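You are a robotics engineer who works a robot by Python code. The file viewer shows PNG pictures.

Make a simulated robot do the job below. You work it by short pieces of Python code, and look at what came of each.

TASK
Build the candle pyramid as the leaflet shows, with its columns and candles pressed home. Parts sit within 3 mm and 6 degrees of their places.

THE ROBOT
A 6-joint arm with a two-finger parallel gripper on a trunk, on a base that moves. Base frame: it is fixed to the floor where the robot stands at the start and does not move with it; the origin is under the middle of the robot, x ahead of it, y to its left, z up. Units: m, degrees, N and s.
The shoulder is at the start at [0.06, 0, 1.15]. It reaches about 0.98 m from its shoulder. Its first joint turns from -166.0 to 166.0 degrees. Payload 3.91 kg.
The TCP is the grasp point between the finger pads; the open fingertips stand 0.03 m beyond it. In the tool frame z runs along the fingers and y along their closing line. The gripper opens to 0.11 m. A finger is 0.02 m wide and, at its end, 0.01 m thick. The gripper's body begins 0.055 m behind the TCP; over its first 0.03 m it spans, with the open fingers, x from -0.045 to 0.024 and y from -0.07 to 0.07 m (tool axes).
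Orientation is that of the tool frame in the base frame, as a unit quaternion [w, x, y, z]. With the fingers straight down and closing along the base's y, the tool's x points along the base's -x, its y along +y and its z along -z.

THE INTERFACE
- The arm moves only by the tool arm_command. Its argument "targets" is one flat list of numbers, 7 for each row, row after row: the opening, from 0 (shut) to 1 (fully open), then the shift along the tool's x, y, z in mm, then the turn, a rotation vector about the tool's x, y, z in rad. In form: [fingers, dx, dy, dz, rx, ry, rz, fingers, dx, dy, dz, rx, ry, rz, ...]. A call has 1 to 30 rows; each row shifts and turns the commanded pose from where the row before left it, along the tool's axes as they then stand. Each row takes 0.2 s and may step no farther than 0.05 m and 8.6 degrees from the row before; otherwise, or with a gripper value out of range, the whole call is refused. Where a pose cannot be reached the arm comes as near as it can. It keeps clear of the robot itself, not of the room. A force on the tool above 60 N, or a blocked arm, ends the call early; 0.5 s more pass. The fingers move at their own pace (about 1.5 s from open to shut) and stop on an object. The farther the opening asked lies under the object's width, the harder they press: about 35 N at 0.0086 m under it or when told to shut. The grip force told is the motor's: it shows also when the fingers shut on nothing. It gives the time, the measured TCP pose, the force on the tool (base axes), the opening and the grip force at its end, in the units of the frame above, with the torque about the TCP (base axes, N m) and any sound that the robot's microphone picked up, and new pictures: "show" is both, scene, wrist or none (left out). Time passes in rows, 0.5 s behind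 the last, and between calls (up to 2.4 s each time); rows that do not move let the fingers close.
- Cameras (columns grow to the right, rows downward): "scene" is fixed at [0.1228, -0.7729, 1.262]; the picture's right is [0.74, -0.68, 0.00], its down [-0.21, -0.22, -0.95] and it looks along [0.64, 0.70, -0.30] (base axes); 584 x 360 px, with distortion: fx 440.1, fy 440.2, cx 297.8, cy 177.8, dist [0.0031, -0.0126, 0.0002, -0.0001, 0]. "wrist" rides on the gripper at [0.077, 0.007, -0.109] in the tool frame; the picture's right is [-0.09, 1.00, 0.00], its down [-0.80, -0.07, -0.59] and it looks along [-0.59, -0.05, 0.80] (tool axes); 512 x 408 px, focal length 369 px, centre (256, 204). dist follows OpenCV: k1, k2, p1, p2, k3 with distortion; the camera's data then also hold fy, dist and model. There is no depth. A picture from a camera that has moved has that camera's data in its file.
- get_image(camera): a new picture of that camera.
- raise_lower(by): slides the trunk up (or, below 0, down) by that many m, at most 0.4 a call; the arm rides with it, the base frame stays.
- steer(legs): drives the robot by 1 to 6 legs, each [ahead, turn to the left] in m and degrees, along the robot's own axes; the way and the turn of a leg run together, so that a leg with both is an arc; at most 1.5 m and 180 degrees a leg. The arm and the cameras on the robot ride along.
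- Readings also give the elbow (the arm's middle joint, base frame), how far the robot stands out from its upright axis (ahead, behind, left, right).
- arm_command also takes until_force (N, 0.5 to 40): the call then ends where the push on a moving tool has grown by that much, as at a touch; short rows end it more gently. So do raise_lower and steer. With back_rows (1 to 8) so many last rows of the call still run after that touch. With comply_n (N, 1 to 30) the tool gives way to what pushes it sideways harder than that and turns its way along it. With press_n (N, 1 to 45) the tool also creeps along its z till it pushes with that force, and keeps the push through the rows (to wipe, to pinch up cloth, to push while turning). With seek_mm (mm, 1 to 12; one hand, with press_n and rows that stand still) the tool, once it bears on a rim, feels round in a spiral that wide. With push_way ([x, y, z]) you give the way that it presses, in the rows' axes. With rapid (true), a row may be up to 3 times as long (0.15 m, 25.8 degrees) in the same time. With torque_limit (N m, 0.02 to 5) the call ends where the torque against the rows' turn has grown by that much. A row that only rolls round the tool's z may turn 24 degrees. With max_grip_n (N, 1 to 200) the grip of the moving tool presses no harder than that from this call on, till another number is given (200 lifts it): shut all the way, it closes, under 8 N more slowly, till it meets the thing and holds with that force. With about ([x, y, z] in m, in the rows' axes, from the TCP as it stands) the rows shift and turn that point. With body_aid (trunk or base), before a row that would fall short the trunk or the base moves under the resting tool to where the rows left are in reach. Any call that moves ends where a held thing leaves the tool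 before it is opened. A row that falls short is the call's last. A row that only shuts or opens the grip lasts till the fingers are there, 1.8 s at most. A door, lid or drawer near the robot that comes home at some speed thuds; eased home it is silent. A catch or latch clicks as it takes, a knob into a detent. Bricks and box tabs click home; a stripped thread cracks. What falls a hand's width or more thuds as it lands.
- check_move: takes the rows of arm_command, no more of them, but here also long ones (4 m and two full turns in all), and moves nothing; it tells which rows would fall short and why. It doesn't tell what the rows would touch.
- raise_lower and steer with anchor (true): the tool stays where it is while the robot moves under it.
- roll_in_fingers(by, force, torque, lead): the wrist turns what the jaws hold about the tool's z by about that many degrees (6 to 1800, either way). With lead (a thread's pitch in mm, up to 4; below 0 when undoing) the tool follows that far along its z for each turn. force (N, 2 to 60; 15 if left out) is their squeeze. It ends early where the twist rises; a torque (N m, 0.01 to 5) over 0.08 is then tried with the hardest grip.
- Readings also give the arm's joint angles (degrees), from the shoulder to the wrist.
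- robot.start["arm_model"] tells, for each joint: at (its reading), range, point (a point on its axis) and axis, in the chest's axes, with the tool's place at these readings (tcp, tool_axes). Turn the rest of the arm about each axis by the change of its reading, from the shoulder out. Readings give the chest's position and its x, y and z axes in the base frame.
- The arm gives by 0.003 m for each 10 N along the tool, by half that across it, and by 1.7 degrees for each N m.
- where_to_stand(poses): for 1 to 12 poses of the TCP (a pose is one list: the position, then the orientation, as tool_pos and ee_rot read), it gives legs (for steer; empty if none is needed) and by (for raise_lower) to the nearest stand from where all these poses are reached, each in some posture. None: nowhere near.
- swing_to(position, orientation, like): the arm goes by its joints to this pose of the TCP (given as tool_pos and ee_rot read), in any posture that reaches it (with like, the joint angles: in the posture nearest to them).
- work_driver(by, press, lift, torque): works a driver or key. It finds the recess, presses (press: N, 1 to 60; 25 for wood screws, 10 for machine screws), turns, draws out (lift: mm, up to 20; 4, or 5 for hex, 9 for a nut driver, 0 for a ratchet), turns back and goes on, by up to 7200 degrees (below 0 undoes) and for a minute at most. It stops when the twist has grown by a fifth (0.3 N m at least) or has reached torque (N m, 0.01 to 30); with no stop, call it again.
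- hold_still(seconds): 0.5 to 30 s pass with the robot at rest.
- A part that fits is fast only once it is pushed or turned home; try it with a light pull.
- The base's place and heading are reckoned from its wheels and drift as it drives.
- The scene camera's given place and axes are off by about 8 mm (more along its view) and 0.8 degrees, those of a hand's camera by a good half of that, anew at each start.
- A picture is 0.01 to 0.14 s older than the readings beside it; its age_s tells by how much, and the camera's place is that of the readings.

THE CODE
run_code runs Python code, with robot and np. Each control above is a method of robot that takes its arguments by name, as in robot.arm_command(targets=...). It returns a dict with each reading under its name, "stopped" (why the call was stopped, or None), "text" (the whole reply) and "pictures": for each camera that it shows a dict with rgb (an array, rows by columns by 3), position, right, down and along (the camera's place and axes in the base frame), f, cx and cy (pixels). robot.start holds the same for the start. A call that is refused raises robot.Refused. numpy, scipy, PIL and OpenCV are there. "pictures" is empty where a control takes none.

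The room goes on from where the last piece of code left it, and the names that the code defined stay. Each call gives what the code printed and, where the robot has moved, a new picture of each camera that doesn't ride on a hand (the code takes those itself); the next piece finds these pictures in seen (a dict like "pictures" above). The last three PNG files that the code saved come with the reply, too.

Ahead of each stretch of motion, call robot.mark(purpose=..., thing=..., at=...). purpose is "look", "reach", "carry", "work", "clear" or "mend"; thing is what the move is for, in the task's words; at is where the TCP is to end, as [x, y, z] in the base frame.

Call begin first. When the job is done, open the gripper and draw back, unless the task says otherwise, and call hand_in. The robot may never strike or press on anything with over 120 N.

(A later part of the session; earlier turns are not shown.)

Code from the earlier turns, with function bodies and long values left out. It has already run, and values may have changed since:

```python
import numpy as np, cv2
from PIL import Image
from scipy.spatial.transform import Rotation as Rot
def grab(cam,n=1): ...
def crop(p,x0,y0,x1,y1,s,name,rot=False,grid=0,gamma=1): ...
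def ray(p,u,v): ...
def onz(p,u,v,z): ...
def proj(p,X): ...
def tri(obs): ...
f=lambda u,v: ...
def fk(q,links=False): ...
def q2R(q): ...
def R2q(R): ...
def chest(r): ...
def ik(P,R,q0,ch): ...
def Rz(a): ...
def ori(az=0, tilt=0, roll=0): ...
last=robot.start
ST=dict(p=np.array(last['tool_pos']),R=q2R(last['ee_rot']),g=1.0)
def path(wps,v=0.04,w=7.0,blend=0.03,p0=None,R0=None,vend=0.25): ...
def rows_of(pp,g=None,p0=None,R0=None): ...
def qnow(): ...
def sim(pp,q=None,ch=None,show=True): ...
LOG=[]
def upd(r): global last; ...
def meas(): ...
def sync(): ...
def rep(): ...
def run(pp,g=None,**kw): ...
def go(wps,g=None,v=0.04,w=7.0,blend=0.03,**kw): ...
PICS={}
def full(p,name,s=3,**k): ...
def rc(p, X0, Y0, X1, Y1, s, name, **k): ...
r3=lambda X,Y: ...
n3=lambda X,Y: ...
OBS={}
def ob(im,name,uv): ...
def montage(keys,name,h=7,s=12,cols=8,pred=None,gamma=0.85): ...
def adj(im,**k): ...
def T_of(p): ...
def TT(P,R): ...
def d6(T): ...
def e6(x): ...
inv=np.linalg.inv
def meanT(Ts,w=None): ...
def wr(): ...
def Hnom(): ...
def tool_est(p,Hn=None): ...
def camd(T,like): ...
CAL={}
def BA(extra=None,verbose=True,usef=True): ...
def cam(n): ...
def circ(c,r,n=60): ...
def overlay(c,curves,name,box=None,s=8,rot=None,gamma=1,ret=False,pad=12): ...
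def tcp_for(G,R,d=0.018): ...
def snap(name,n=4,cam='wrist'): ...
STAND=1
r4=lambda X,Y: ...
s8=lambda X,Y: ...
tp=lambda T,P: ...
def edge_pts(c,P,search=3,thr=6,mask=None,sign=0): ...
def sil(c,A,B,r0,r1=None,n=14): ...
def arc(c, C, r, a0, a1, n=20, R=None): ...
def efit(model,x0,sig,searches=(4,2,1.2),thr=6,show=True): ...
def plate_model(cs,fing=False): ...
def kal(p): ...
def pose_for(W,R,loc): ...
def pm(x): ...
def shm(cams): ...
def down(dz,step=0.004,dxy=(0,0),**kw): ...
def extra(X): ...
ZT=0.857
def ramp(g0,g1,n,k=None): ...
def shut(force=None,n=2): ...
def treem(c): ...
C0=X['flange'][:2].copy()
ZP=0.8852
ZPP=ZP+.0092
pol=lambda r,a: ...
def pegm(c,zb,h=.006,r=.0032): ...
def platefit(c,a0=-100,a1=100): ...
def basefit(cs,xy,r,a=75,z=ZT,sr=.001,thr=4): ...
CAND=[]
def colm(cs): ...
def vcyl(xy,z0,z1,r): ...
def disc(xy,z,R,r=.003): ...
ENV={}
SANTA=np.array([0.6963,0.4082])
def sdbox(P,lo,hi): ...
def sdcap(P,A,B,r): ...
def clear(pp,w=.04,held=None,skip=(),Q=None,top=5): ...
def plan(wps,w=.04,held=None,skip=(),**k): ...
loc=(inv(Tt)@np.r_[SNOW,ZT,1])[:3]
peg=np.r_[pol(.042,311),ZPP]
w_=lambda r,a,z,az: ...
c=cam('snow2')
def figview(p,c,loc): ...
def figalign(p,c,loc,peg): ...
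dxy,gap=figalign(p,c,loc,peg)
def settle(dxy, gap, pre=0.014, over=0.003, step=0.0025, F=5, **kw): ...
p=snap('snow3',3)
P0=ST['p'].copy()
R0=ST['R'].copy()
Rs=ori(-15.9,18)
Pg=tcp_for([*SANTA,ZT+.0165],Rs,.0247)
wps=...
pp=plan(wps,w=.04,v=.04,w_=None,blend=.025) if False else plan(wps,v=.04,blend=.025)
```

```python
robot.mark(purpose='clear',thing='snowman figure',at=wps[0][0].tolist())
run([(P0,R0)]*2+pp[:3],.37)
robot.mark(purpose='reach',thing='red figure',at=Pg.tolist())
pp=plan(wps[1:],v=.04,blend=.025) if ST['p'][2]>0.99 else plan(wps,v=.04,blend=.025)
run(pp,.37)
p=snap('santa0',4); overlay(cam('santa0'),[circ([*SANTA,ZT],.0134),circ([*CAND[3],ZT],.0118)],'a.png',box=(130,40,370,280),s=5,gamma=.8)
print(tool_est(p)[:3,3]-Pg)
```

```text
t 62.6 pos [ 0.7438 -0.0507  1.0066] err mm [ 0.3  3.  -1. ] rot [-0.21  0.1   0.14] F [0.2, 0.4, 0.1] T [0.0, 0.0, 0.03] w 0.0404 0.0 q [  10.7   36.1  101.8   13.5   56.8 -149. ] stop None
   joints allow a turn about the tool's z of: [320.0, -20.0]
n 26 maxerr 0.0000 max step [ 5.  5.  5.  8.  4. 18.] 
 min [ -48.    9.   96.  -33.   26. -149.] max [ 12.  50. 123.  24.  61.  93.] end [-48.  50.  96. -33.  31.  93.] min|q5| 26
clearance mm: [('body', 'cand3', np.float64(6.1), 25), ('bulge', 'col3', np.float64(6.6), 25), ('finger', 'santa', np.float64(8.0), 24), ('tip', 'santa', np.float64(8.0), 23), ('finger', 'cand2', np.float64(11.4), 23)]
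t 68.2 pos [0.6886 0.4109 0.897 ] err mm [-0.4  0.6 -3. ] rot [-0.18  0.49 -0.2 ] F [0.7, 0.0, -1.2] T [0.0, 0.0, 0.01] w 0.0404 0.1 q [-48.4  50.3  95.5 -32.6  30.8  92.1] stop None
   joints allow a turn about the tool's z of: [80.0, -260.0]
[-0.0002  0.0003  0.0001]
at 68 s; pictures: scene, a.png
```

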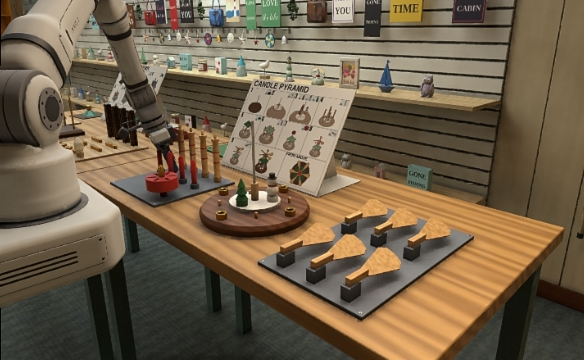

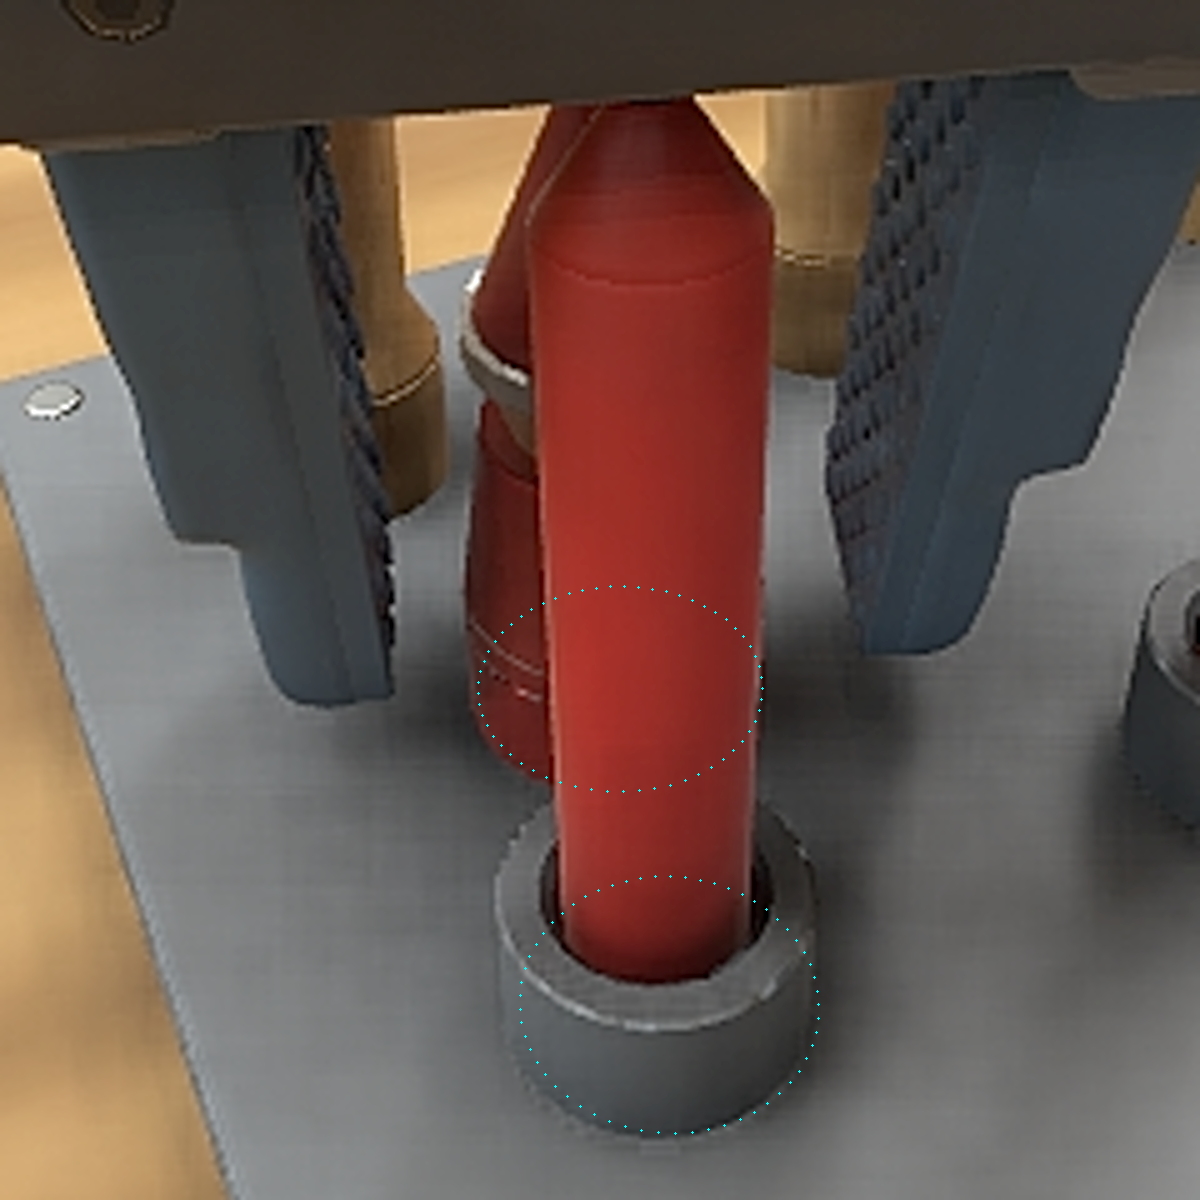

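```python
KP=[np.diag([.0007**2]*3+[np.radians(.15)**2]*3)]
skew=lambda v:np.array([[0,-v[2],v[1]],[v[2],0,-v[0]],[-v[1],v[0],0]])
def kf_move(dp,extra=None):
    F=np.eye(6);F[:3,3:]=-skew(dp); d=np.linalg.norm(dp)
    KP[0]=F@KP[0]@F.T+np.diag([(.00008+.0012*d)**2]*3+[np.radians(.01+.08*d)**2]*3)
    if extra is not None: KP[0]=KP[0]+extra
def kf_meas(p,R,sp=.0007,sr=.13):
    z=np.r_[p-ST['p'],Rot.from_matrix(R@ST['R'].T).as_rotvec()]; S=KP[0]+np.diag([sp**2]*3+[np.radians(sr)**2]*3)
    K=KP[0]@inv(S); x=K@z; KP[0]=(np.eye(6)-K)@KP[0]; ST['p']=ST['p']+x[:3]; ST['R']=Rot.from_rotvec(x[3:]).as_matrix()@ST['R']
def run(pp,g=None,**kw):
    rows=rows_of(pp,g); prev=(ST['p'].copy(),ST['R'].copy())
    for i in range(0,len(rows),30):
        ch=rows[i:i+30]; p0=ST['p'].copy()
        r=robot.arm_command(targets=[x for a in ch for x in a],**kw); upd(r)
        for a in ch:
            ST['p']=ST['p']+ST['R']@np.array(a[1:4])/1000; ST['R']=ST['R']@Rot.from_rotvec(a[4:]).as_matrix()
        ST['g']=ch[-1][0]; ex=None
        if r['stopped'] or any(k in kw for k in('comply_n','press_n','seek_mm')):
            ex=np.diag([.0004**2]*3+[np.radians(.03)**2]*3); u=ST['p']-p0
            if np.linalg.norm(u)>1e-6: u=u/np.linalg.norm(u); ex[:3,:3]+=np.outer(u,u)*.05**2
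            if any(k in kw for k in('comply_n','press_n','seek_mm')) or np.linalg.norm(np.cross(meas()[0]-ST['p'],u))>.003: ex=np.diag([.02**2]*3+[np.radians(1 if 'comply_n' in kw else .05)**2]*3)
            if np.degrees(Rot.from_matrix(meas()[1]@ST['R'].T).magnitude())>.8: ex=np.diag([.05**2]*3+[np.radians(10)**2]*3)
        kf_move(ST['p']-p0,ex); rep(); kf_meas(*meas()); ST['fresh']=True
        if r['stopped']: break
    return r
def snap(name,n=4,cam='wrist'):
    p=grab(cam,n); p['tcp'],p['R']=meas(); p['stand']=STAND; p['w']=last['grip_width']; p['q']=qnow()
    if cam=='wrist' and ST.get('fresh'):
        T=T_of(p)@inv(CAL['Hn']); kf_meas(T[:3,3],T[:3,:3]); ST['fresh']=False
    p['cmd']=TT(ST['p'],ST['R']); p['kf']=np.linalg.norm(last['wrist_force'])<3; PICS[name]=p; return p
def tool_est(p,Hn=None):
    Hn=CAL['Hn'] if Hn is None else Hn
    T=meanT([TT(p['tcp'],p['R']),T_of(p)@inv(Hn)])
    return meanT([T,p['cmd']],[1,2]) if p.get('kf') else T
# spread of the two pose sources
D=np.array([d6(inv(TT(PICS[n]['tcp'],PICS[n]['R']))@T_of(PICS[n])@inv(CAL['Hn'])) for n in wr()]); print(D.mean(0).round(2),D.std(0).round(2))
T=tool_est(PICS['santa0']); ST['p'],ST['R']=T[:3,3].copy(),T[:3,:3].copy(); Rs=ST['R'].copy()
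P=ST['p']+.0005*Rs[:,1]
run([(P,Rs)]*3,[.33,0,0],max_grip_n=25)
p=snap('santa1',3); Tt=tool_est(p); loc=(inv(Tt)@np.r_[SANTA,ZT,1])[:3]; loc[1]=0; upl=Tt[:3,:3].T@[0,0,1]; print(loc)
held=[(loc+upl*.012,loc+upl*.055,.0135)]
peg=np.r_[pol(.042,71),ZPP]; R2=ori(-109,18); hov=pose_for(peg+[0,0,.022],R2,loc)
P=ST['p'].copy()
pp=plan([(P+[0,0,.06],Rs),(P+[-.003,.001,.15],ori(-18,18)),(hov+[-.01,.13,.10],ori(-75,18)),(hov+[0.002,.01,.05],R2),(hov,R2)],w=.027,held=held,skip=('santa',),blend=.02)
```

```text
[-0.21 -0.27 -0.01 -0.02  0.03  0.01] [0.99 1.06 0.88 0.1  0.1  0.09]
t 69.9 pos [0.6887 0.4104 0.8965] err mm [-0.3 -0.5 -0.6] rot [-0.03  0.05  0.03] F [-0.2, -0.2, 0.9] T [-0.04, 0.0, -0.01] w 0.0259 20.7 q [-48.4  50.1  95.4 -32.4  31.   91.8] stop None
   mean force: [-0.21, -0.37, 0.4] | joints allow a turn about the tool's z of: [80.0, -260.0]
[0.0046 0.     0.0408]
n 20 maxerr 0.0000 max step [3. 4. 3. 2. 4. 5.] 
 min [-49.  27.  95. -32.  31.  84.] max [-12.  50. 112. -20.  51. 140.] end [-12.  37. 112. -23.  43. 140.] min|q5| 31
clearance mm: [('bulge', 'col3', np.float64(6.4), 0), ('finger', 'cand3', np.float64(9.8), 0), ('held0', 'cand3', np.float64(14.0), 2), ('tip', 'col3', np.float64(14.4), 1), ('body', 'cand3', np.float64(18.9), 0)]
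at 70 s; pictures: scene
```

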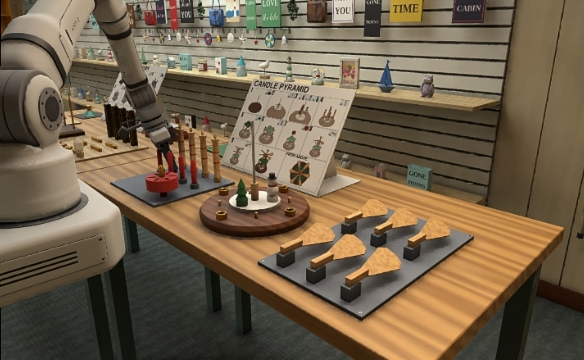

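```python
robot.mark(purpose='carry',thing='red figure',at=pose_for([*peg[:2],ZP],R2,loc).tolist())
run(pp,0); del ENV['santa']
p=snap('santa2',4); c=cam('santa2'); dxy,gap=figalign(p,c,loc,peg)
import shutil; shutil.copy('a.png','b.png'); figview(p,c,loc)
```

```text
t 74.4 pos [0.7148 0.0483 0.9576] err mm [ 1.1 -0.1  1. ] rot [-0.17 -0.17  0.08] F [-0.8, 0.6, -0.2] T [0.07, -0.01, -0.04] w 0.0259 21.6 q [-12.6  36.7 111.7 -22.7  43.4 139.9] stop None
   joints allow a turn about the tool's z of: [30.0, -310.0]
fit [ 0.6964 -0.0005  0.8849  0.06  ] sd [0.0001 0.0001 0.0002 0.    ] n 70 med px 0.11
fit [0.7106 0.0386 0.0036] sd [0.0001 0.0001 0.0001] n 22 med px 0.10
fit [0.7127 0.0424 0.9173] sd [0.0002 0.0005 0.0006] n 19 med px 0.10
peg r 0.041620677908133126 ang 70.07730327892283 bottom [0.7127 0.0424 0.9173] gap 0.03233395735051536 dxy [-0.0021 -0.0038]
at 74 s; pictures: scene, b.png, a.png
```

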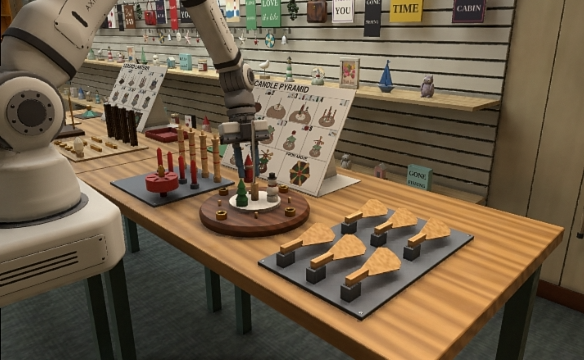

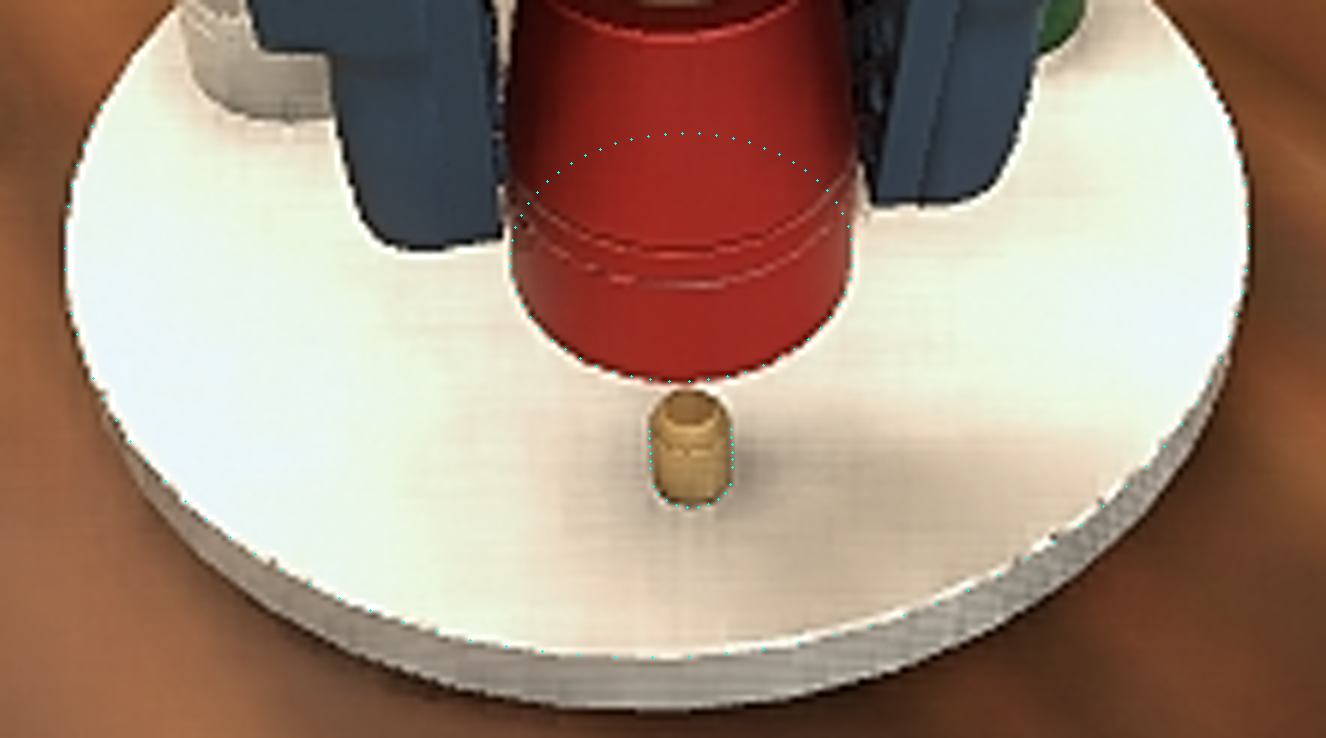

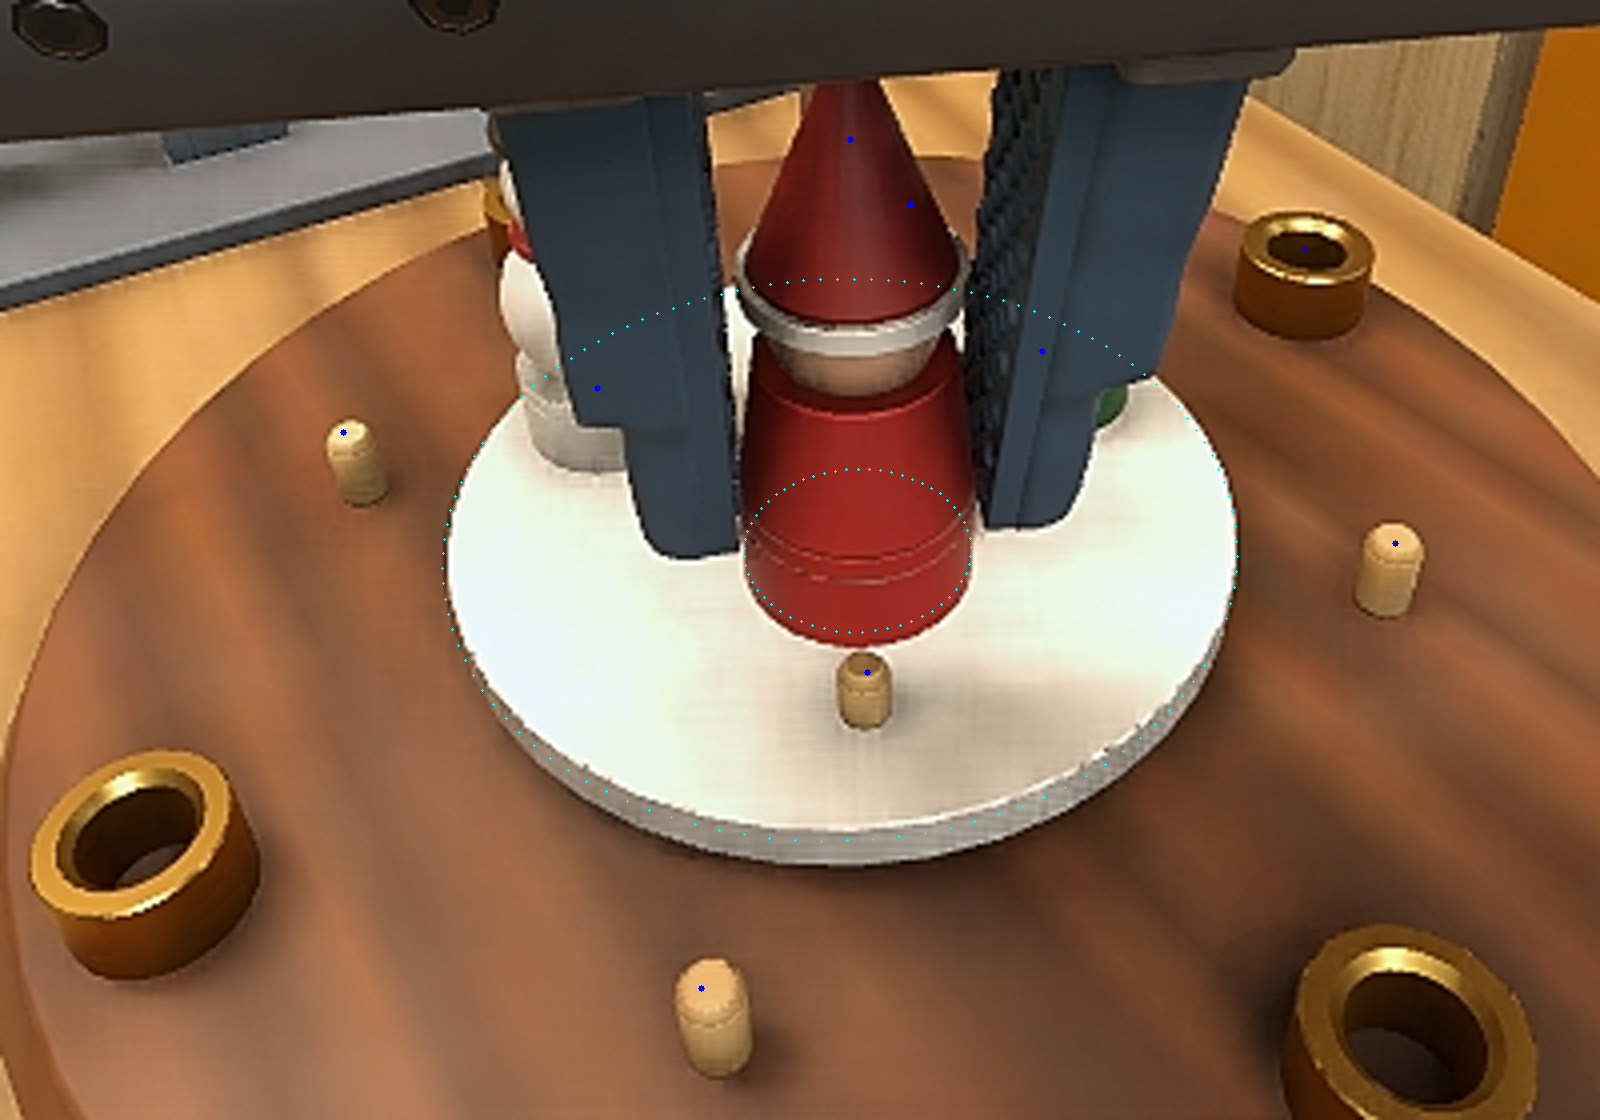

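```python
c0=cam('santa0'); c1=cam('santa1')
a=crop(PICS['santa0'],200,100,300,270,7,'a.png',rot=True,gamma=.7);b=crop(PICS['santa1'],200,100,300,270,7,'a.png',rot=True,gamma=.7);d=crop(PICS['santa2'],200,100,300,270,7,'a.png',rot=True,gamma=.8)
im=np.ascontiguousarray(np.hstack([a,b,d]))
for y in range(0,im.shape[0],70): cv2.line(im,(0,y),(im.shape[1],y),(0,255,255),1)
Image.fromarray(im).save('a.png')
```

```text
at 74 s; pictures: none, as the robot has not moved
```

View /workdir/runs/start0/a.png

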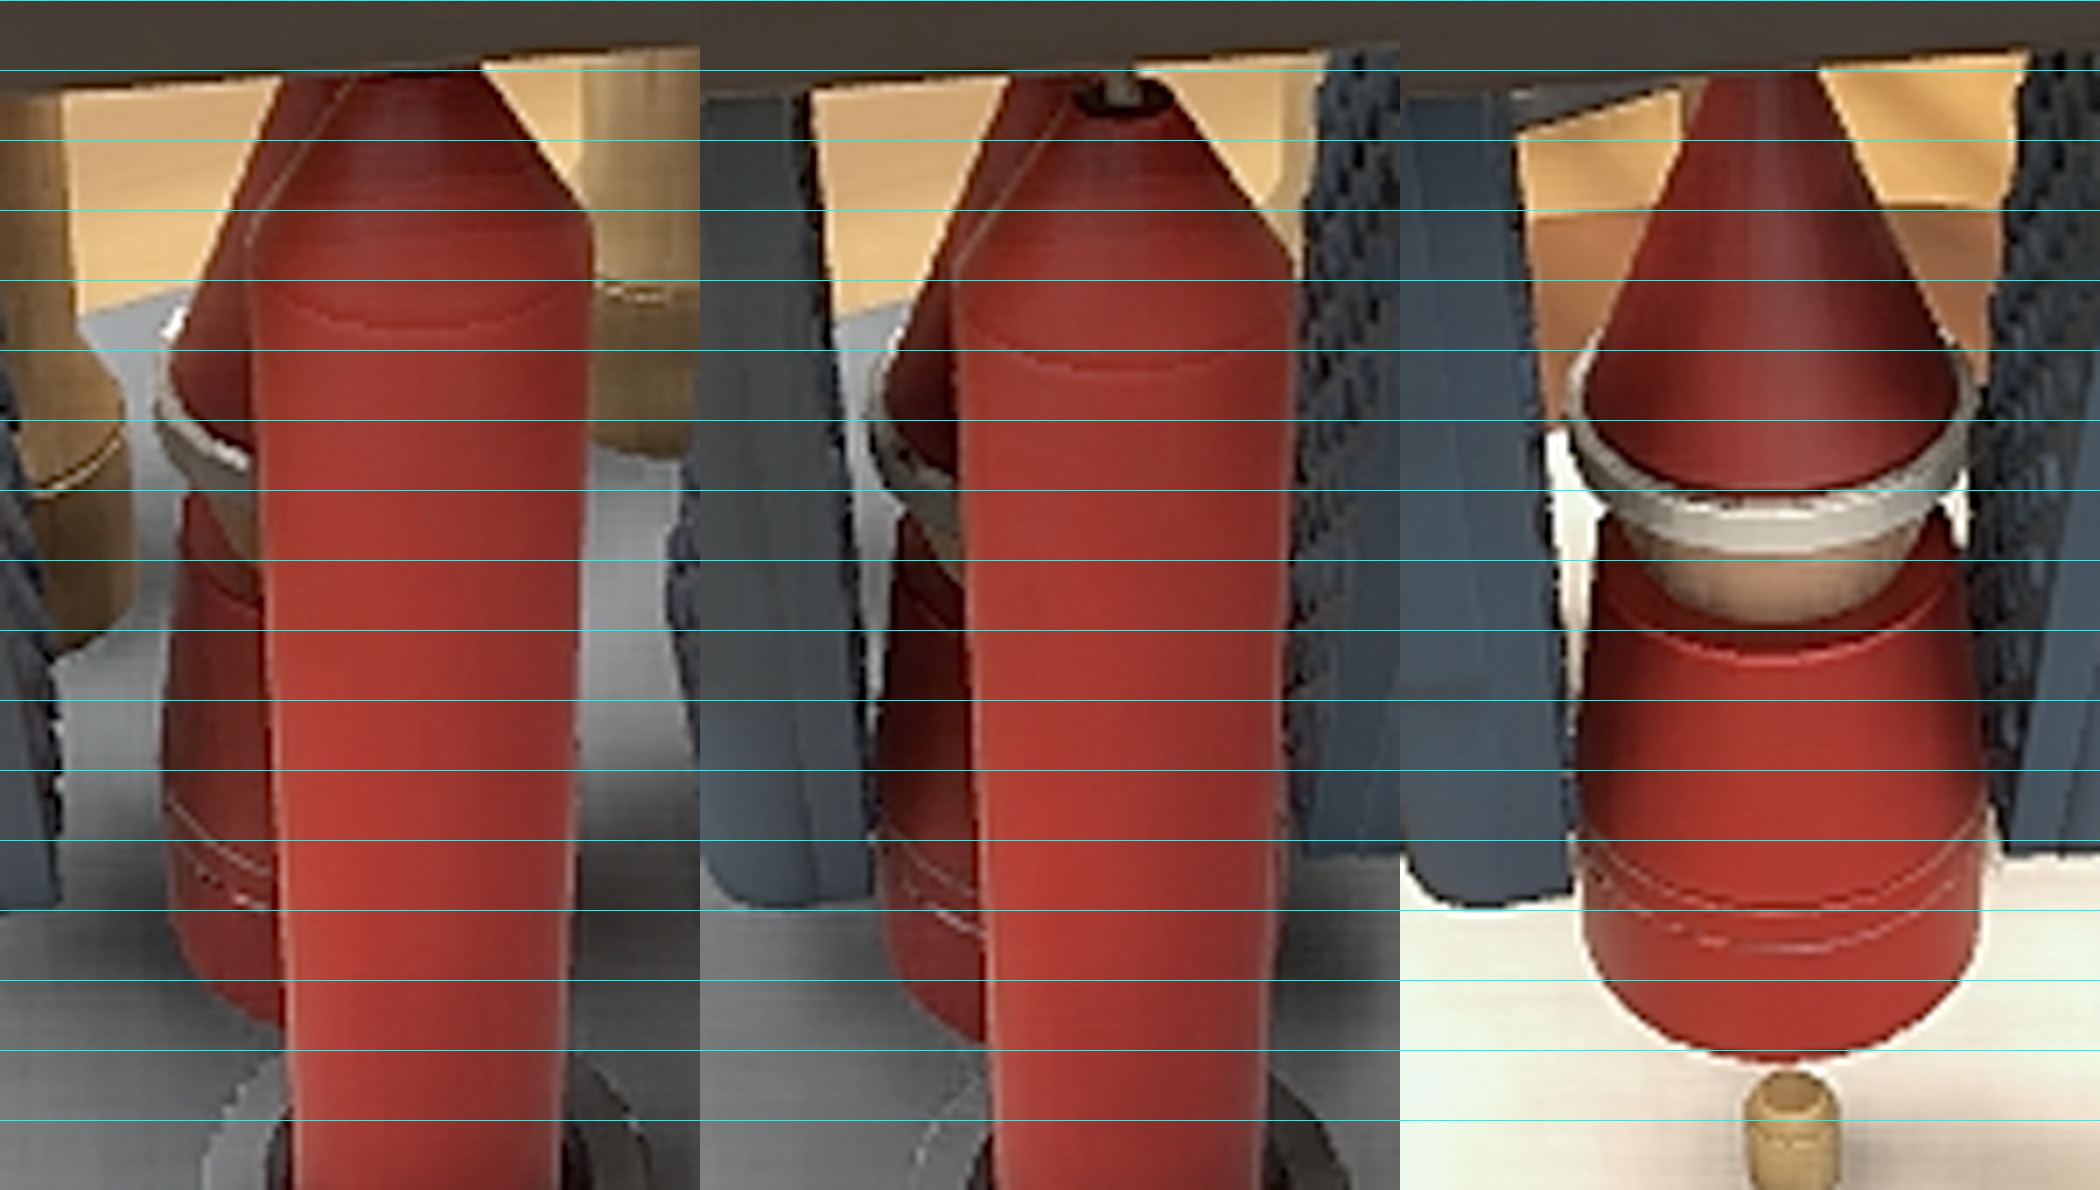

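```python
q=grab('wrist',4); print(q['position'],PICS['santa2']['position'])
g=lambda p:cv2.cvtColor(p['rgb'],cv2.COLOR_RGB2GRAY)
def flow(p,q,pts):
    a,st,e=cv2.calcOpticalFlowPyrLK(g(p),g(q),np.float32(pts),None,winSize=(21,21),maxLevel=2); return (a-pts).round(2)
print(flow(PICS['santa2'],q,np.array([r4(712,990),r4(1395,545),r4(350,435),r4(1305,250),r4(865,690),r4(135,830)])))
for n in ['snow0','snow1','santa0','santa1']: print(n,PICS[n]['tcp'],(T_of(PICS[n])@inv(CAL['Hn']))[:3,3],PICS[n]['q'],chest(last)[0]+chest(last)[1]@fk(PICS[n]['q'])[0])
print([ (l['time_s'],l['chest position']) for l in LOG[-8:]])
```

```text
[0.7556 0.1484 1.0362] [0.7556 0.1484 1.0362]
[[ 0.   -0.04]
 [-0.01 -0.01]
 [ 0.01 -0.  ]
 [ 0.01  0.01]
 [ 0.01  0.01]
 [-0.06  0.05]]
snow0 [0.7003 0.2439 0.8994] [0.7002 0.2442 0.8997] [-30.8  40.5 119.5 -63.    6.5  81.1] [0.6994 0.2454 0.8995]
snow1 [0.6981 0.2458 0.899 ] [0.6985 0.2454 0.8992] [-30.9  40.7 119.5 -64.3   6.5  82.5] [0.6988 0.2458 0.8978]
santa0 [0.6886 0.4109 0.897 ] [0.6891 0.4099 0.8972] [-48.4  50.3  95.5 -32.6  30.8  92.1] [0.6889 0.4107 0.8959]
santa1 [0.6887 0.4104 0.8965] [0.6884 0.4102 0.8981] [-48.4  50.1  95.4 -32.4  31.   91.8] [0.6895 0.4114 0.8983]
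[(50.5, [0.1909, 0.0011, 1.1495]), (52.0, [0.1909, 0.0012, 1.1495]), (57.7, [0.1909, 0.0012, 1.1495]), (60.6, [0.1909, 0.0011, 1.1494]), (62.6, [0.1914, 0.0012, 1.1495]), (68.2, [0.191, 0.0013, 1.1495]), (69.9, [0.1909, 0.0012, 1.1495]), (74.4, [0.1909, 0.0013, 1.1495])]
at 74 s; pictures: none, as the robot has not moved
```

```python
for n,a in dict(pAB=(387,858),pDA=(1359,755),pBC=(470,262),cupB=(101,529),cupD=(1517,396)).items(): ob('tree2',n,r4(*a))
for n,a in dict(pAB=(325,709),pDA=(1404,601),pBC=(437,127)).items(): ob('tree3',n,r4(*a))
for n,a in dict(pDA=(270,626),pBC=(1276,363),pCD=(1053,947),cupA=(291,316)).items(): ob('snow2',n,r4(*a))
for n,a in dict(pDA=(229,472),pBC=(1331,214),pCD=(1109,796),cupA=(261,177),cupD=(324,984)).items(): ob('snow3',n,r4(*a))
for n,a in dict(pCD=(348,433),pAB=(1394,541),pBC=(711,985),cupA=(1306,248),cupC=(132,834)).items(): ob('santa2',n,r4(*a))
montage([k for k in OBS if k[0] in('tree2','tree3','snow2','snow3','santa2') and k[1][0]=='p'],'a.png',h=12,s=10,cols=6)
montage([k for k in OBS if k[0] in('tree2','tree3','snow2','snow3','santa2') and k[1][0]=='c'],'b.png',h=40,s=5,cols=4)
a=crop(PICS['snow0'],180,60,320,270,5,'c.png',rot=True,gamma=.7);b=crop(PICS['snow1'],180,60,320,270,5,'c.png',rot=True,gamma=.7)
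im=np.ascontiguousarray(np.hstack([a,b]))
for y in range(0,im.shape[0],50): cv2.line(im,(0,y),(im.shape[1],y),(0,255,255),1)
Image.fromarray(im).save('c.png')
```

```text
at 74 s; pictures: a.png, b.png, c.png
```

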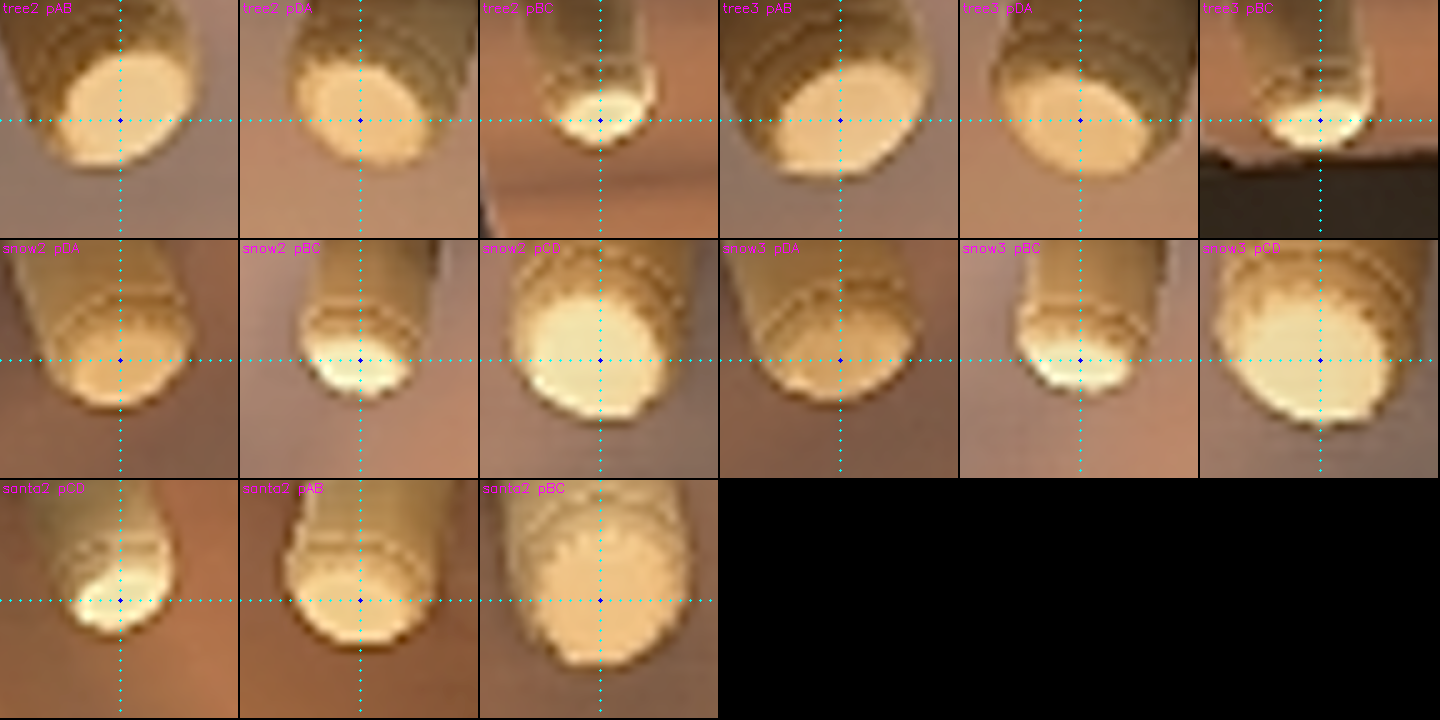

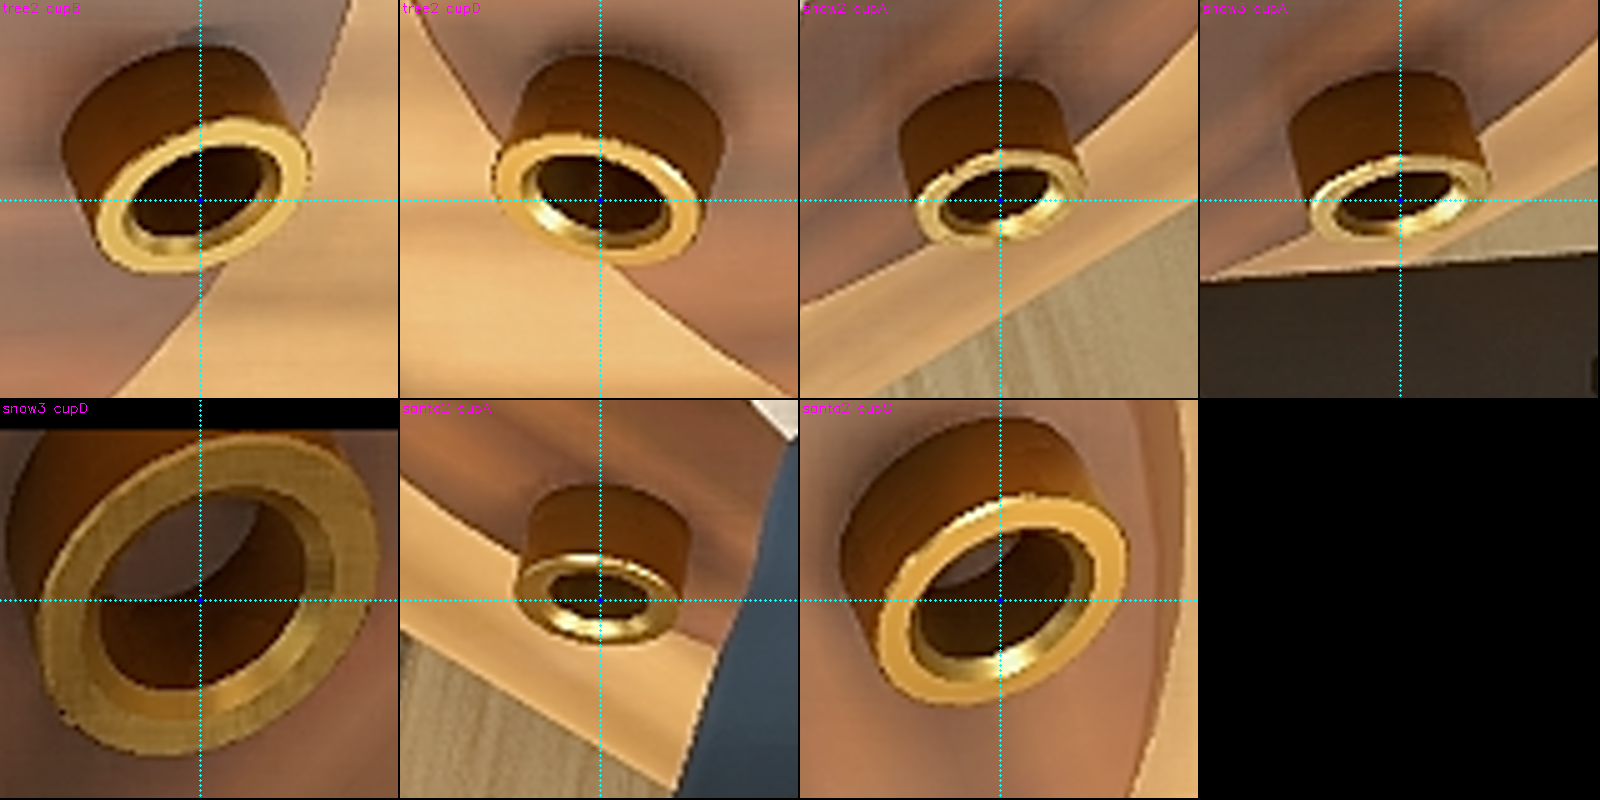

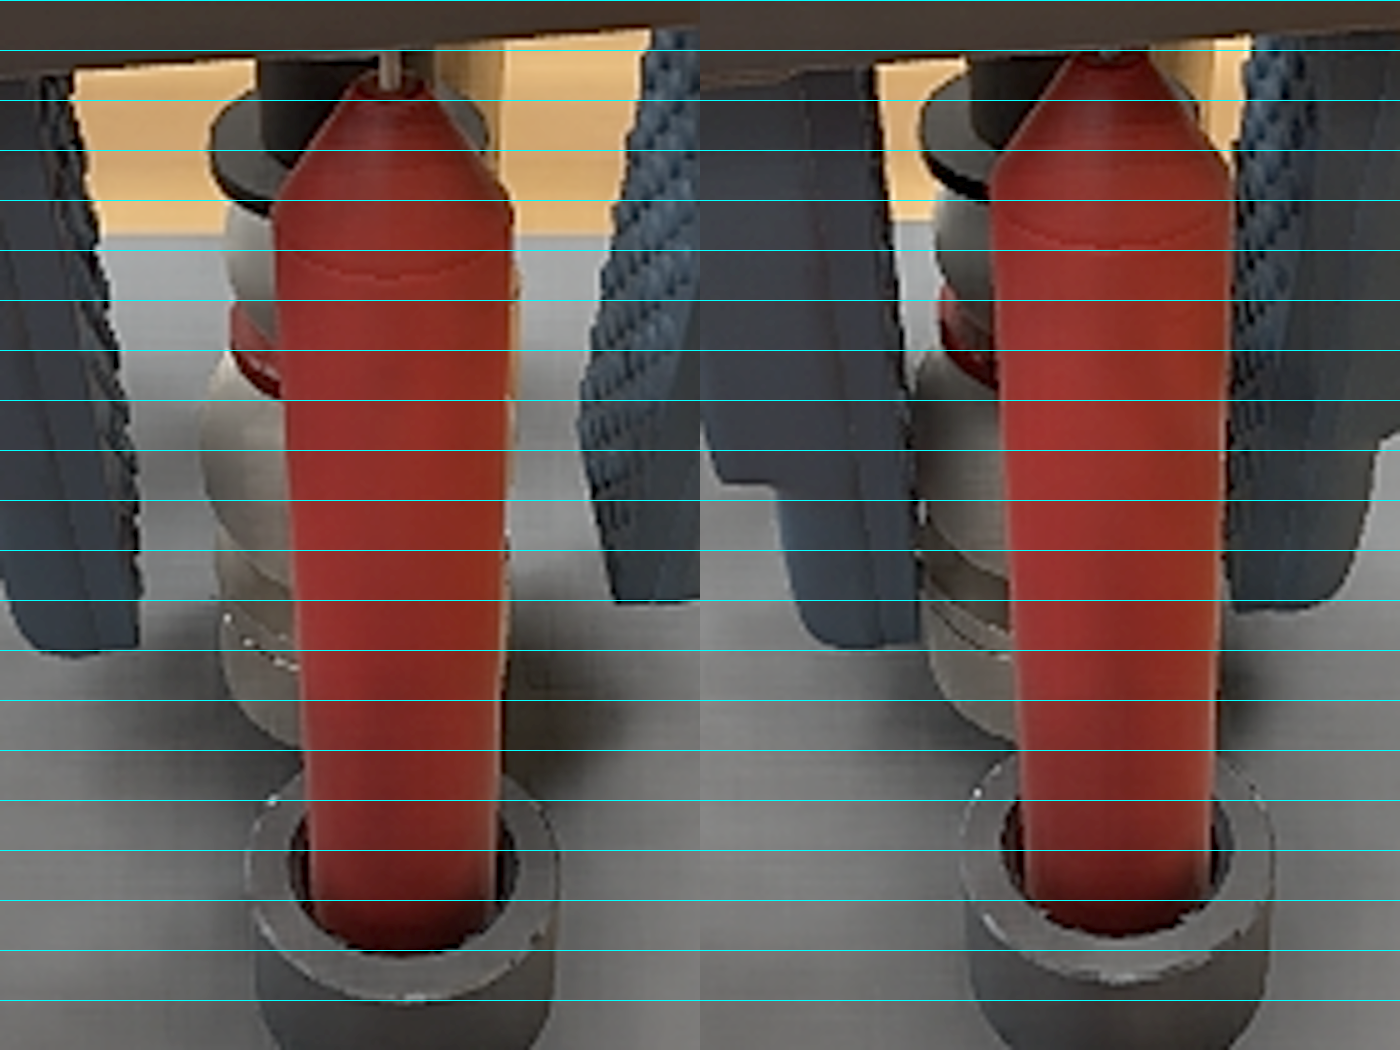

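```python
adj('tree2',pAB=(.4,-1.1),pDA=(.2,-.7),pBC=(.3,-.3),cupB=(.3,-.7),cupD=(-.4,-.1))
adj('tree3',pAB=(.9,-.2),pDA=(-.5,.2),pBC=(0,.2))
adj('snow2',pDA=(.3,.5),pBC=(-.1,.4),pCD=(-.4,-.3),cupA=(.1,-.2))
adj('snow3',pDA=(.3,-.2),pBC=(-.2,.3),pCD=(-.6,0),cupA=(0,-.2),cupD=(1.0,-.4))
adj('santa2',pCD=(.1,-.1),pAB=(.1,.4),pBC=(.8,0),cupA=(-.4,0),cupC=(.3,.5))
for n in PICS: PICS[n].pop('kf',None)
BA(extra,2); X=CAL['X']
ch=chest(last)
for n in CAL['C']:
    if n=='s0' or 'q' not in PICS[n]: continue
    p=PICS[n]; T=T_of(CAL['C'][n])@inv(CAL['H']); f_=fk(p['q'])
    Tf=TT(ch[0]+ch[1]@f_[0],ch[1]@f_[1]); Tr=TT(p['tcp'],p['R']); Tc=T_of(p)@inv(CAL['Hn'])
    dd=lambda A:np.r_[(A[:3,3]-T[:3,3])*1000,np.degrees(Rot.from_matrix(A[:3,:3]@T[:3,:3].T).as_rotvec())].round(2)
    print(n,T[:3,3],'\n  read',dd(Tr),'\n  cam ',dd(Tc),'\n  fk  ',dd(Tf),'\n  cmd ',dd(p['cmd']))
```

```text
cost 38.91231643752949 he [  4.54   0.31 -12.24   0.05   0.08   0.63] sd [0.24 0.53 0.46 0.06 0.07 0.05] 
H pos [ 0.0843  0.0116 -0.117 ] 
scene [ 5.57 -0.78 -4.65 -0.89 -0.12 -0.22] [2.2  2.6  2.01 0.14 0.12 0.07] fing [-0.25  0.48 -0.69] stand [-1.7   0.08  0.09]
cand1 [0.6725 0.2389 0.9426] [0.6 0.4 0.9] {'w1': [-0.0, -0.0], 'tr1': [0.0, 0.0]}
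cand2 [0.6688 0.2989 0.9426] [0.6 0.4 0.9] {'w1': [-0.1, -0.3], 'tr1': [0.1, 0.3]}
cupA [ 0.5932 -0.0176  0.8889] [0.3 0.3 0.6] {'w0': [-0.2, -0.2], 'w1': [-0.6, -0.4], 's0': [-0.0, 0.0], 'snow2': [-0.1, -0.1], 'snow3': [-0.1, 0.1], 'santa2': [0.3, 0.0]}
cupB [0.6786 0.1049 0.8887] [0.3 0.3 0.7] {'w0': [0.1, -0.1], 'w1': [0.1, 0.2], 's0': [0.0, 0.1], 'tr1': [0.4, -0.1], 'tree2': [0.1, 0.2]}
cupC [0.8012 0.0195 0.8889] [0.3 0.3 0.6] {'w1': [0.0, 0.2], 's0': [-0.1, -0.1], 'sh4': [-0.1, -0.1], 'santa2': [0.1, -0.0]}
cupD [ 0.7158 -0.1032  0.8887] [0.3 0.3 0.6] {'w1': [0.4, 0.1], 's0': [-0.1, -0.0], 'tree2': [-0.1, -0.0], 'snow3': [-0.1, 0.2]}
flange [0.6972 0.0009 0.8778] [0.2 0.2 0.8] {'w0': [0.1, 0.1], 'w1': [0.3, -0.2], 's0': [0.1, -0.1]}
hole [ 1.0573 -0.3678  0.8999] [1.3 1.  1.1] {'pl1': [-0.3, 0.2], 's0': [-0.1, 0.2]}
leafBR [ 0.8801 -0.0218  0.8527] [1.  0.6 1.1] {'w1': [-0.1, 0.5], 'leaf1': [-0.0, -0.2], 's0': [-0.3, 0.3]}
pAB [0.6303 0.0477 0.8882] [0.2 0.2 0.6] {'w0': [0.1, 0.0], 'w1': [-0.4, 0.1], 's0': [0.0, 0.2], 'sh4': [0.0, 0.1], 'tree2': [-0.1, -0.1], 'tree3': [-0.1, 0.0], 'santa2': [-0.5, -0.2]}
pBC [0.744  0.0678 0.8883] [0.2 0.3 0.6] {'w1': [-0.1, -0.0], 'tr1': [-0.5, 0.2], 'sh4': [0.0, -0.0], 'tree2': [-0.0, -0.1], 'tree3': [0.1, 0.1], 'snow2': [-0.0, -0.1], 'snow3': [0.0, -0.2], 'santa2': [0.1, 0.1]}
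pCD [ 0.7641 -0.0459  0.8884] [0.2 0.3 0.6] {'sh4': [0.1, -0.1], 'w1': [0.5, 0.1], 's0': [0.1, -0.3], 'snow2': [-0.1, -0.0], 'snow3': [0.0, -0.1], 'santa2': [-0.0, 0.1]}
pDA [ 0.6505 -0.066   0.8883] [0.2 0.3 0.6] {'w0': [-0.1, 0.3], 'w1': [0.2, -0.2], 's0': [-0.1, 0.2], 'sh4': [0.1, -0.1], 'tree2': [0.0, 0.0], 'tree3': [0.2, -0.1], 'snow2': [0.2, 0.1], 'snow3': [0.2, 0.0]}
sL1 [0.5428 0.2046 0.8576] [0.4 0.4 0.7] {'w0': [0.1, -0.0], 's0': [0.2, -0.4], 'tr1': [-0.1, -0.1]}
sL2 [0.7752 0.2176 0.8578] [0.6 0.5 0.7] {'w1': [-0.1, 0.2], 's0': [-0.2, 0.3], 'tr1': [0.1, -0.1]}
sR1 [ 0.565  -0.1989  0.8577] [0.5 0.6 0.7] {'w0': [0.0, -0.1], 's0': [0.2, -0.0], 'sh4': [-0.0, -0.0]}
sR3 [ 0.9502 -0.4035  0.8577] [1.  1.  0.8] {'pl1': [0.1, 0.1], 's0': [-0.1, 0.3]}
sR4 [ 0.9385 -0.1803  0.8576] [0.7 0.7 0.7] {'pl1': [0.1, 0.0], 'sh4': [-0.0, 0.1]}
shaft [0.6974 0.001  1.073 ] [0.3 0.3 0.7] {'w1': [-0.2, -0.1], 's0': [-0.0, -0.1], 'sh1': [-0.1, -0.0]}
snow [0.7071 0.2459 0.9236] [0.6 0.4 0.9] {'w1': [-0.0, -0.1], 's0': [0.1, -0.0], 'tr1': [0.0, 0.1]}
t1 [ 1.0988 -0.3743  0.8667] [1.6 1.1 1.1] {'pl1': [0.1, -0.3], 's0': [0.2, -0.2]}
t2 [ 1.0315 -0.4005  0.8667] [1.3 1.1 1.1] {'pl1': [0.1, 0.0], 's0': [-0.0, -0.2]}
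t3 [ 1.0413 -0.3291  0.8667] [1.3 0.9 1.1] {'pl1': [0.1, -0.1], 's0': [0.1, -0.1]}
tcorner [ 1.165  -0.5194  0.8476] [2.  1.5 1.3] {'pl1': [-0.0, -0.0], 's0': [0.0, -0.0]}
tree [0.5898 0.3822 0.9207] [0.7 0.6 1.4] {'tr1': [-0.0, 0.0], 's0': [-0.1, 0.0]}
[array([-0.3, -0.1]), array([0.2, 0.8]), array([-0.4,  0.1]), array([-0.4, -0.3]), array([ 0.1, -0.1]), array([0.3, 0.3]), array([0.2, 0.3]), array([ 0.8, -0.7])]
sh1 [0.7791 0.0419 1.1366] 
  read [-0.46 -1.02 -0.74  0.05  0.05 -0.06] 
  cam  [ 1.01  0.74  0.99 -0.07 -0.05  0.08] 
  fk   [ 0.16 -0.26  1.33 -0.1  -0.08  0.01] 
  cmd  [ 0.19 -1.34  1.91 -0.2   0.24  0.05]
sh4 [0.6941 0.0128 0.9287] 
  read [-0.69 -0.03  1.11  0.11 -0.04  0.07] 
  cam  [ 0.54  0.85 -0.59 -0.11 -0.02 -0.07] 
  fk   [ 0.15 -0.07  0.43  0.01 -0.   -0.07] 
  cmd  [-0.69 -0.03  1.11  0.11 -0.04  0.07]
tr1 [0.5757 0.3292 1.0984] 
  read [-0.73  0.03 -0.32  0.02  0.06  0.  ] 
  cam  [-0.03 -0.28 -0.41  0.    0.04 -0.  ] 
  fk   [ 0.18  1.56  0.22  0.05 -0.02 -0.04] 
  cmd  [-0.73  0.83  1.58 -0.09 -0.16 -0.12]
tree2 [ 0.6541 -0.0066  0.9524] 
  read [-0.71  0.69  0.19 -0.09 -0.09  0.03] 
  cam  [ 0.25  0.35 -0.67  0.08  0.11  0.03] 
  fk   [ 0.12  0.76  0.4   0.06  0.02 -0.01] 
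  cmd  [-0.81 -0.24  0.66  0.02 -0.09  0.44]
tree3 [ 0.6538 -0.0072  0.9238] 
  read [-1.49  0.04 -0.15 -0.09  0.    0.02] 
  cam  [ 0.83 -1.18  0.27  0.03  0.04 -0.02] 
  fk   [-0.04  1.29 -0.19  0.03  0.01  0.05] 
  cmd  [-1.49  0.04 -0.15 -0.09  0.    0.02]
snow2 [ 0.7328 -0.0371  0.958 ] 
  read [ 0.03  0.96  0.29  0.09 -0.02  0.07] 
  cam  [-0.25 -0.39 -0.23 -0.04  0.02 -0.05] 
  fk   [-0.04  1.06 -0.53  0.01 -0.04  0.04] 
  cmd  [-1.89 -0.64  0.41  0.01  0.21 -0.22]
snow3 [ 0.7287 -0.037   0.9272] 
  read [ 0.13  0.35 -0.19  0.09 -0.06  0.08] 
  cam  [ 0.26 -0.69  0.27 -0.01 -0.01  0.01] 
  fk   [-0.3   0.93 -0.14  0.04 -0.02 -0.07] 
  cmd  [ 0.13  0.35 -0.19  0.09 -0.06  0.08]
santa2 [0.715  0.0493 0.958 ] 
  read [-0.15 -0.95 -0.45 -0.08  0.05  0.02] 
  cam  [ 0.18  0.05  0.33  0.05 -0.02  0.  ] 
  fk   [-0.71  0.59 -0.58  0.01  0.01 -0.06] 
  cmd  [-0.42 -0.58 -0.33  0.02  0.12  0.  ]
at 74 s; pictures: none, as the robot has not moved
```

```python
C0=X['flange'][:2].copy(); ZT=.8567; ZP=.8848
def fk_T(p):
    f_=fk(p['q']); ch=p.get('ch',CH1); T=TT(ch[0]+ch[1]@f_[0],ch[1]@f_[1]); T[:3,3]-=ch[1]@[0,.0007,0]; return T
CH1=(np.mean([l['chest position'] for l in LOG[1:]],0),Rot.from_matrix([np.array(l['chest axes']).T for l in LOG[1:]]).mean().as_matrix())
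def tool_est(p,Hn=None):
    Hn=CAL['Hn'] if Hn is None else Hn
    Ts=[TT(p['tcp'],p['R']),T_of(p)@inv(Hn)]; w=[1,1]
    if 'q' in p: Ts.append(fk_T(p)); w.append(1.6)
    return meanT(Ts,w)
def snap(name,n=4,cam='wrist'):
    p=grab(cam,n); p['tcp'],p['R']=meas(); p['stand']=STAND; p['w']=last['grip_width']; p['q']=qnow(); p['ch']=CH1
    if cam=='wrist' and ST.get('fresh'):
        T=T_of(p)@inv(CAL['Hn']); kf_meas(T[:3,3],T[:3,:3],.0009); T=fk_T(p); kf_meas(T[:3,3],T[:3,:3],.0008,.1); ST['fresh']=False
    p['cmd']=TT(ST['p'],ST['R']); PICS[name]=p; return p
Tt=tool_est(PICS['santa1']); Tt[2,3]=.8983; loc=(inv(Tt)@np.r_[SANTA,ZT,1])[:3]; loc[1]=0; print(loc)
c=cam('santa2'); p=PICS['santa2']; b=tp(T_of(c)@inv(CAL['H']),loc)[0]; print(b)
xb=efit(lambda x:[(c,arc(c,x,.0135,-80,80,30))],b,[.002,.002,.0003],searches=(4,2,1))
xg=efit(pegm(c,ZP),[.7106,.0386,.0035],[.002,.002,.0001],searches=(3,1.5,1))
print(xg[:2]-xb[:2],xb[2]-ZP)
```

```text
[0.0053 0.     0.042 ]
[0.7125 0.0417 0.9165]
fit [0.7126 0.042  0.9164] sd [0.0001 0.0002 0.0003] n 30 med px 0.10
fit [0.7109 0.0388 0.0036] sd [0.0001 0.0001 0.0001] n 22 med px 0.10
[-0.0017 -0.0032] 0.0315997425201876
at 74 s; pictures: none, as the robot has not moved
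```

```python
settle([-.0016,-.0031],.0316)
p=snap('santa3',3); figview(p,cam('santa3'),loc)
```

```text
t 77.3 pos [0.7127 0.0464 0.9268] err mm [-0.2  0.8  3.7] rot [-0.09 -0.07  0.02] F [0.1, -0.1, 0.2] T [0.0, -0.02, -0.01] w 0.0259 21.3 q [-12.4  40.1 112.  -24.5  39.9 142. ] stop stopped in row 11: the force on the tool changed by as much as was asked; the commanded pose now lies on the row's line, as far along as the tool got
   joints allow a turn about the tool's z of: [30.0, -310.0] | stopped in row 11: the force on the tool changed by as much as was asked; the commanded pose now lies on the row's line, as far along as the tool got
went down 0.03080000000000005 of 0.0316
at 77 s; pictures: scene, a.png
```

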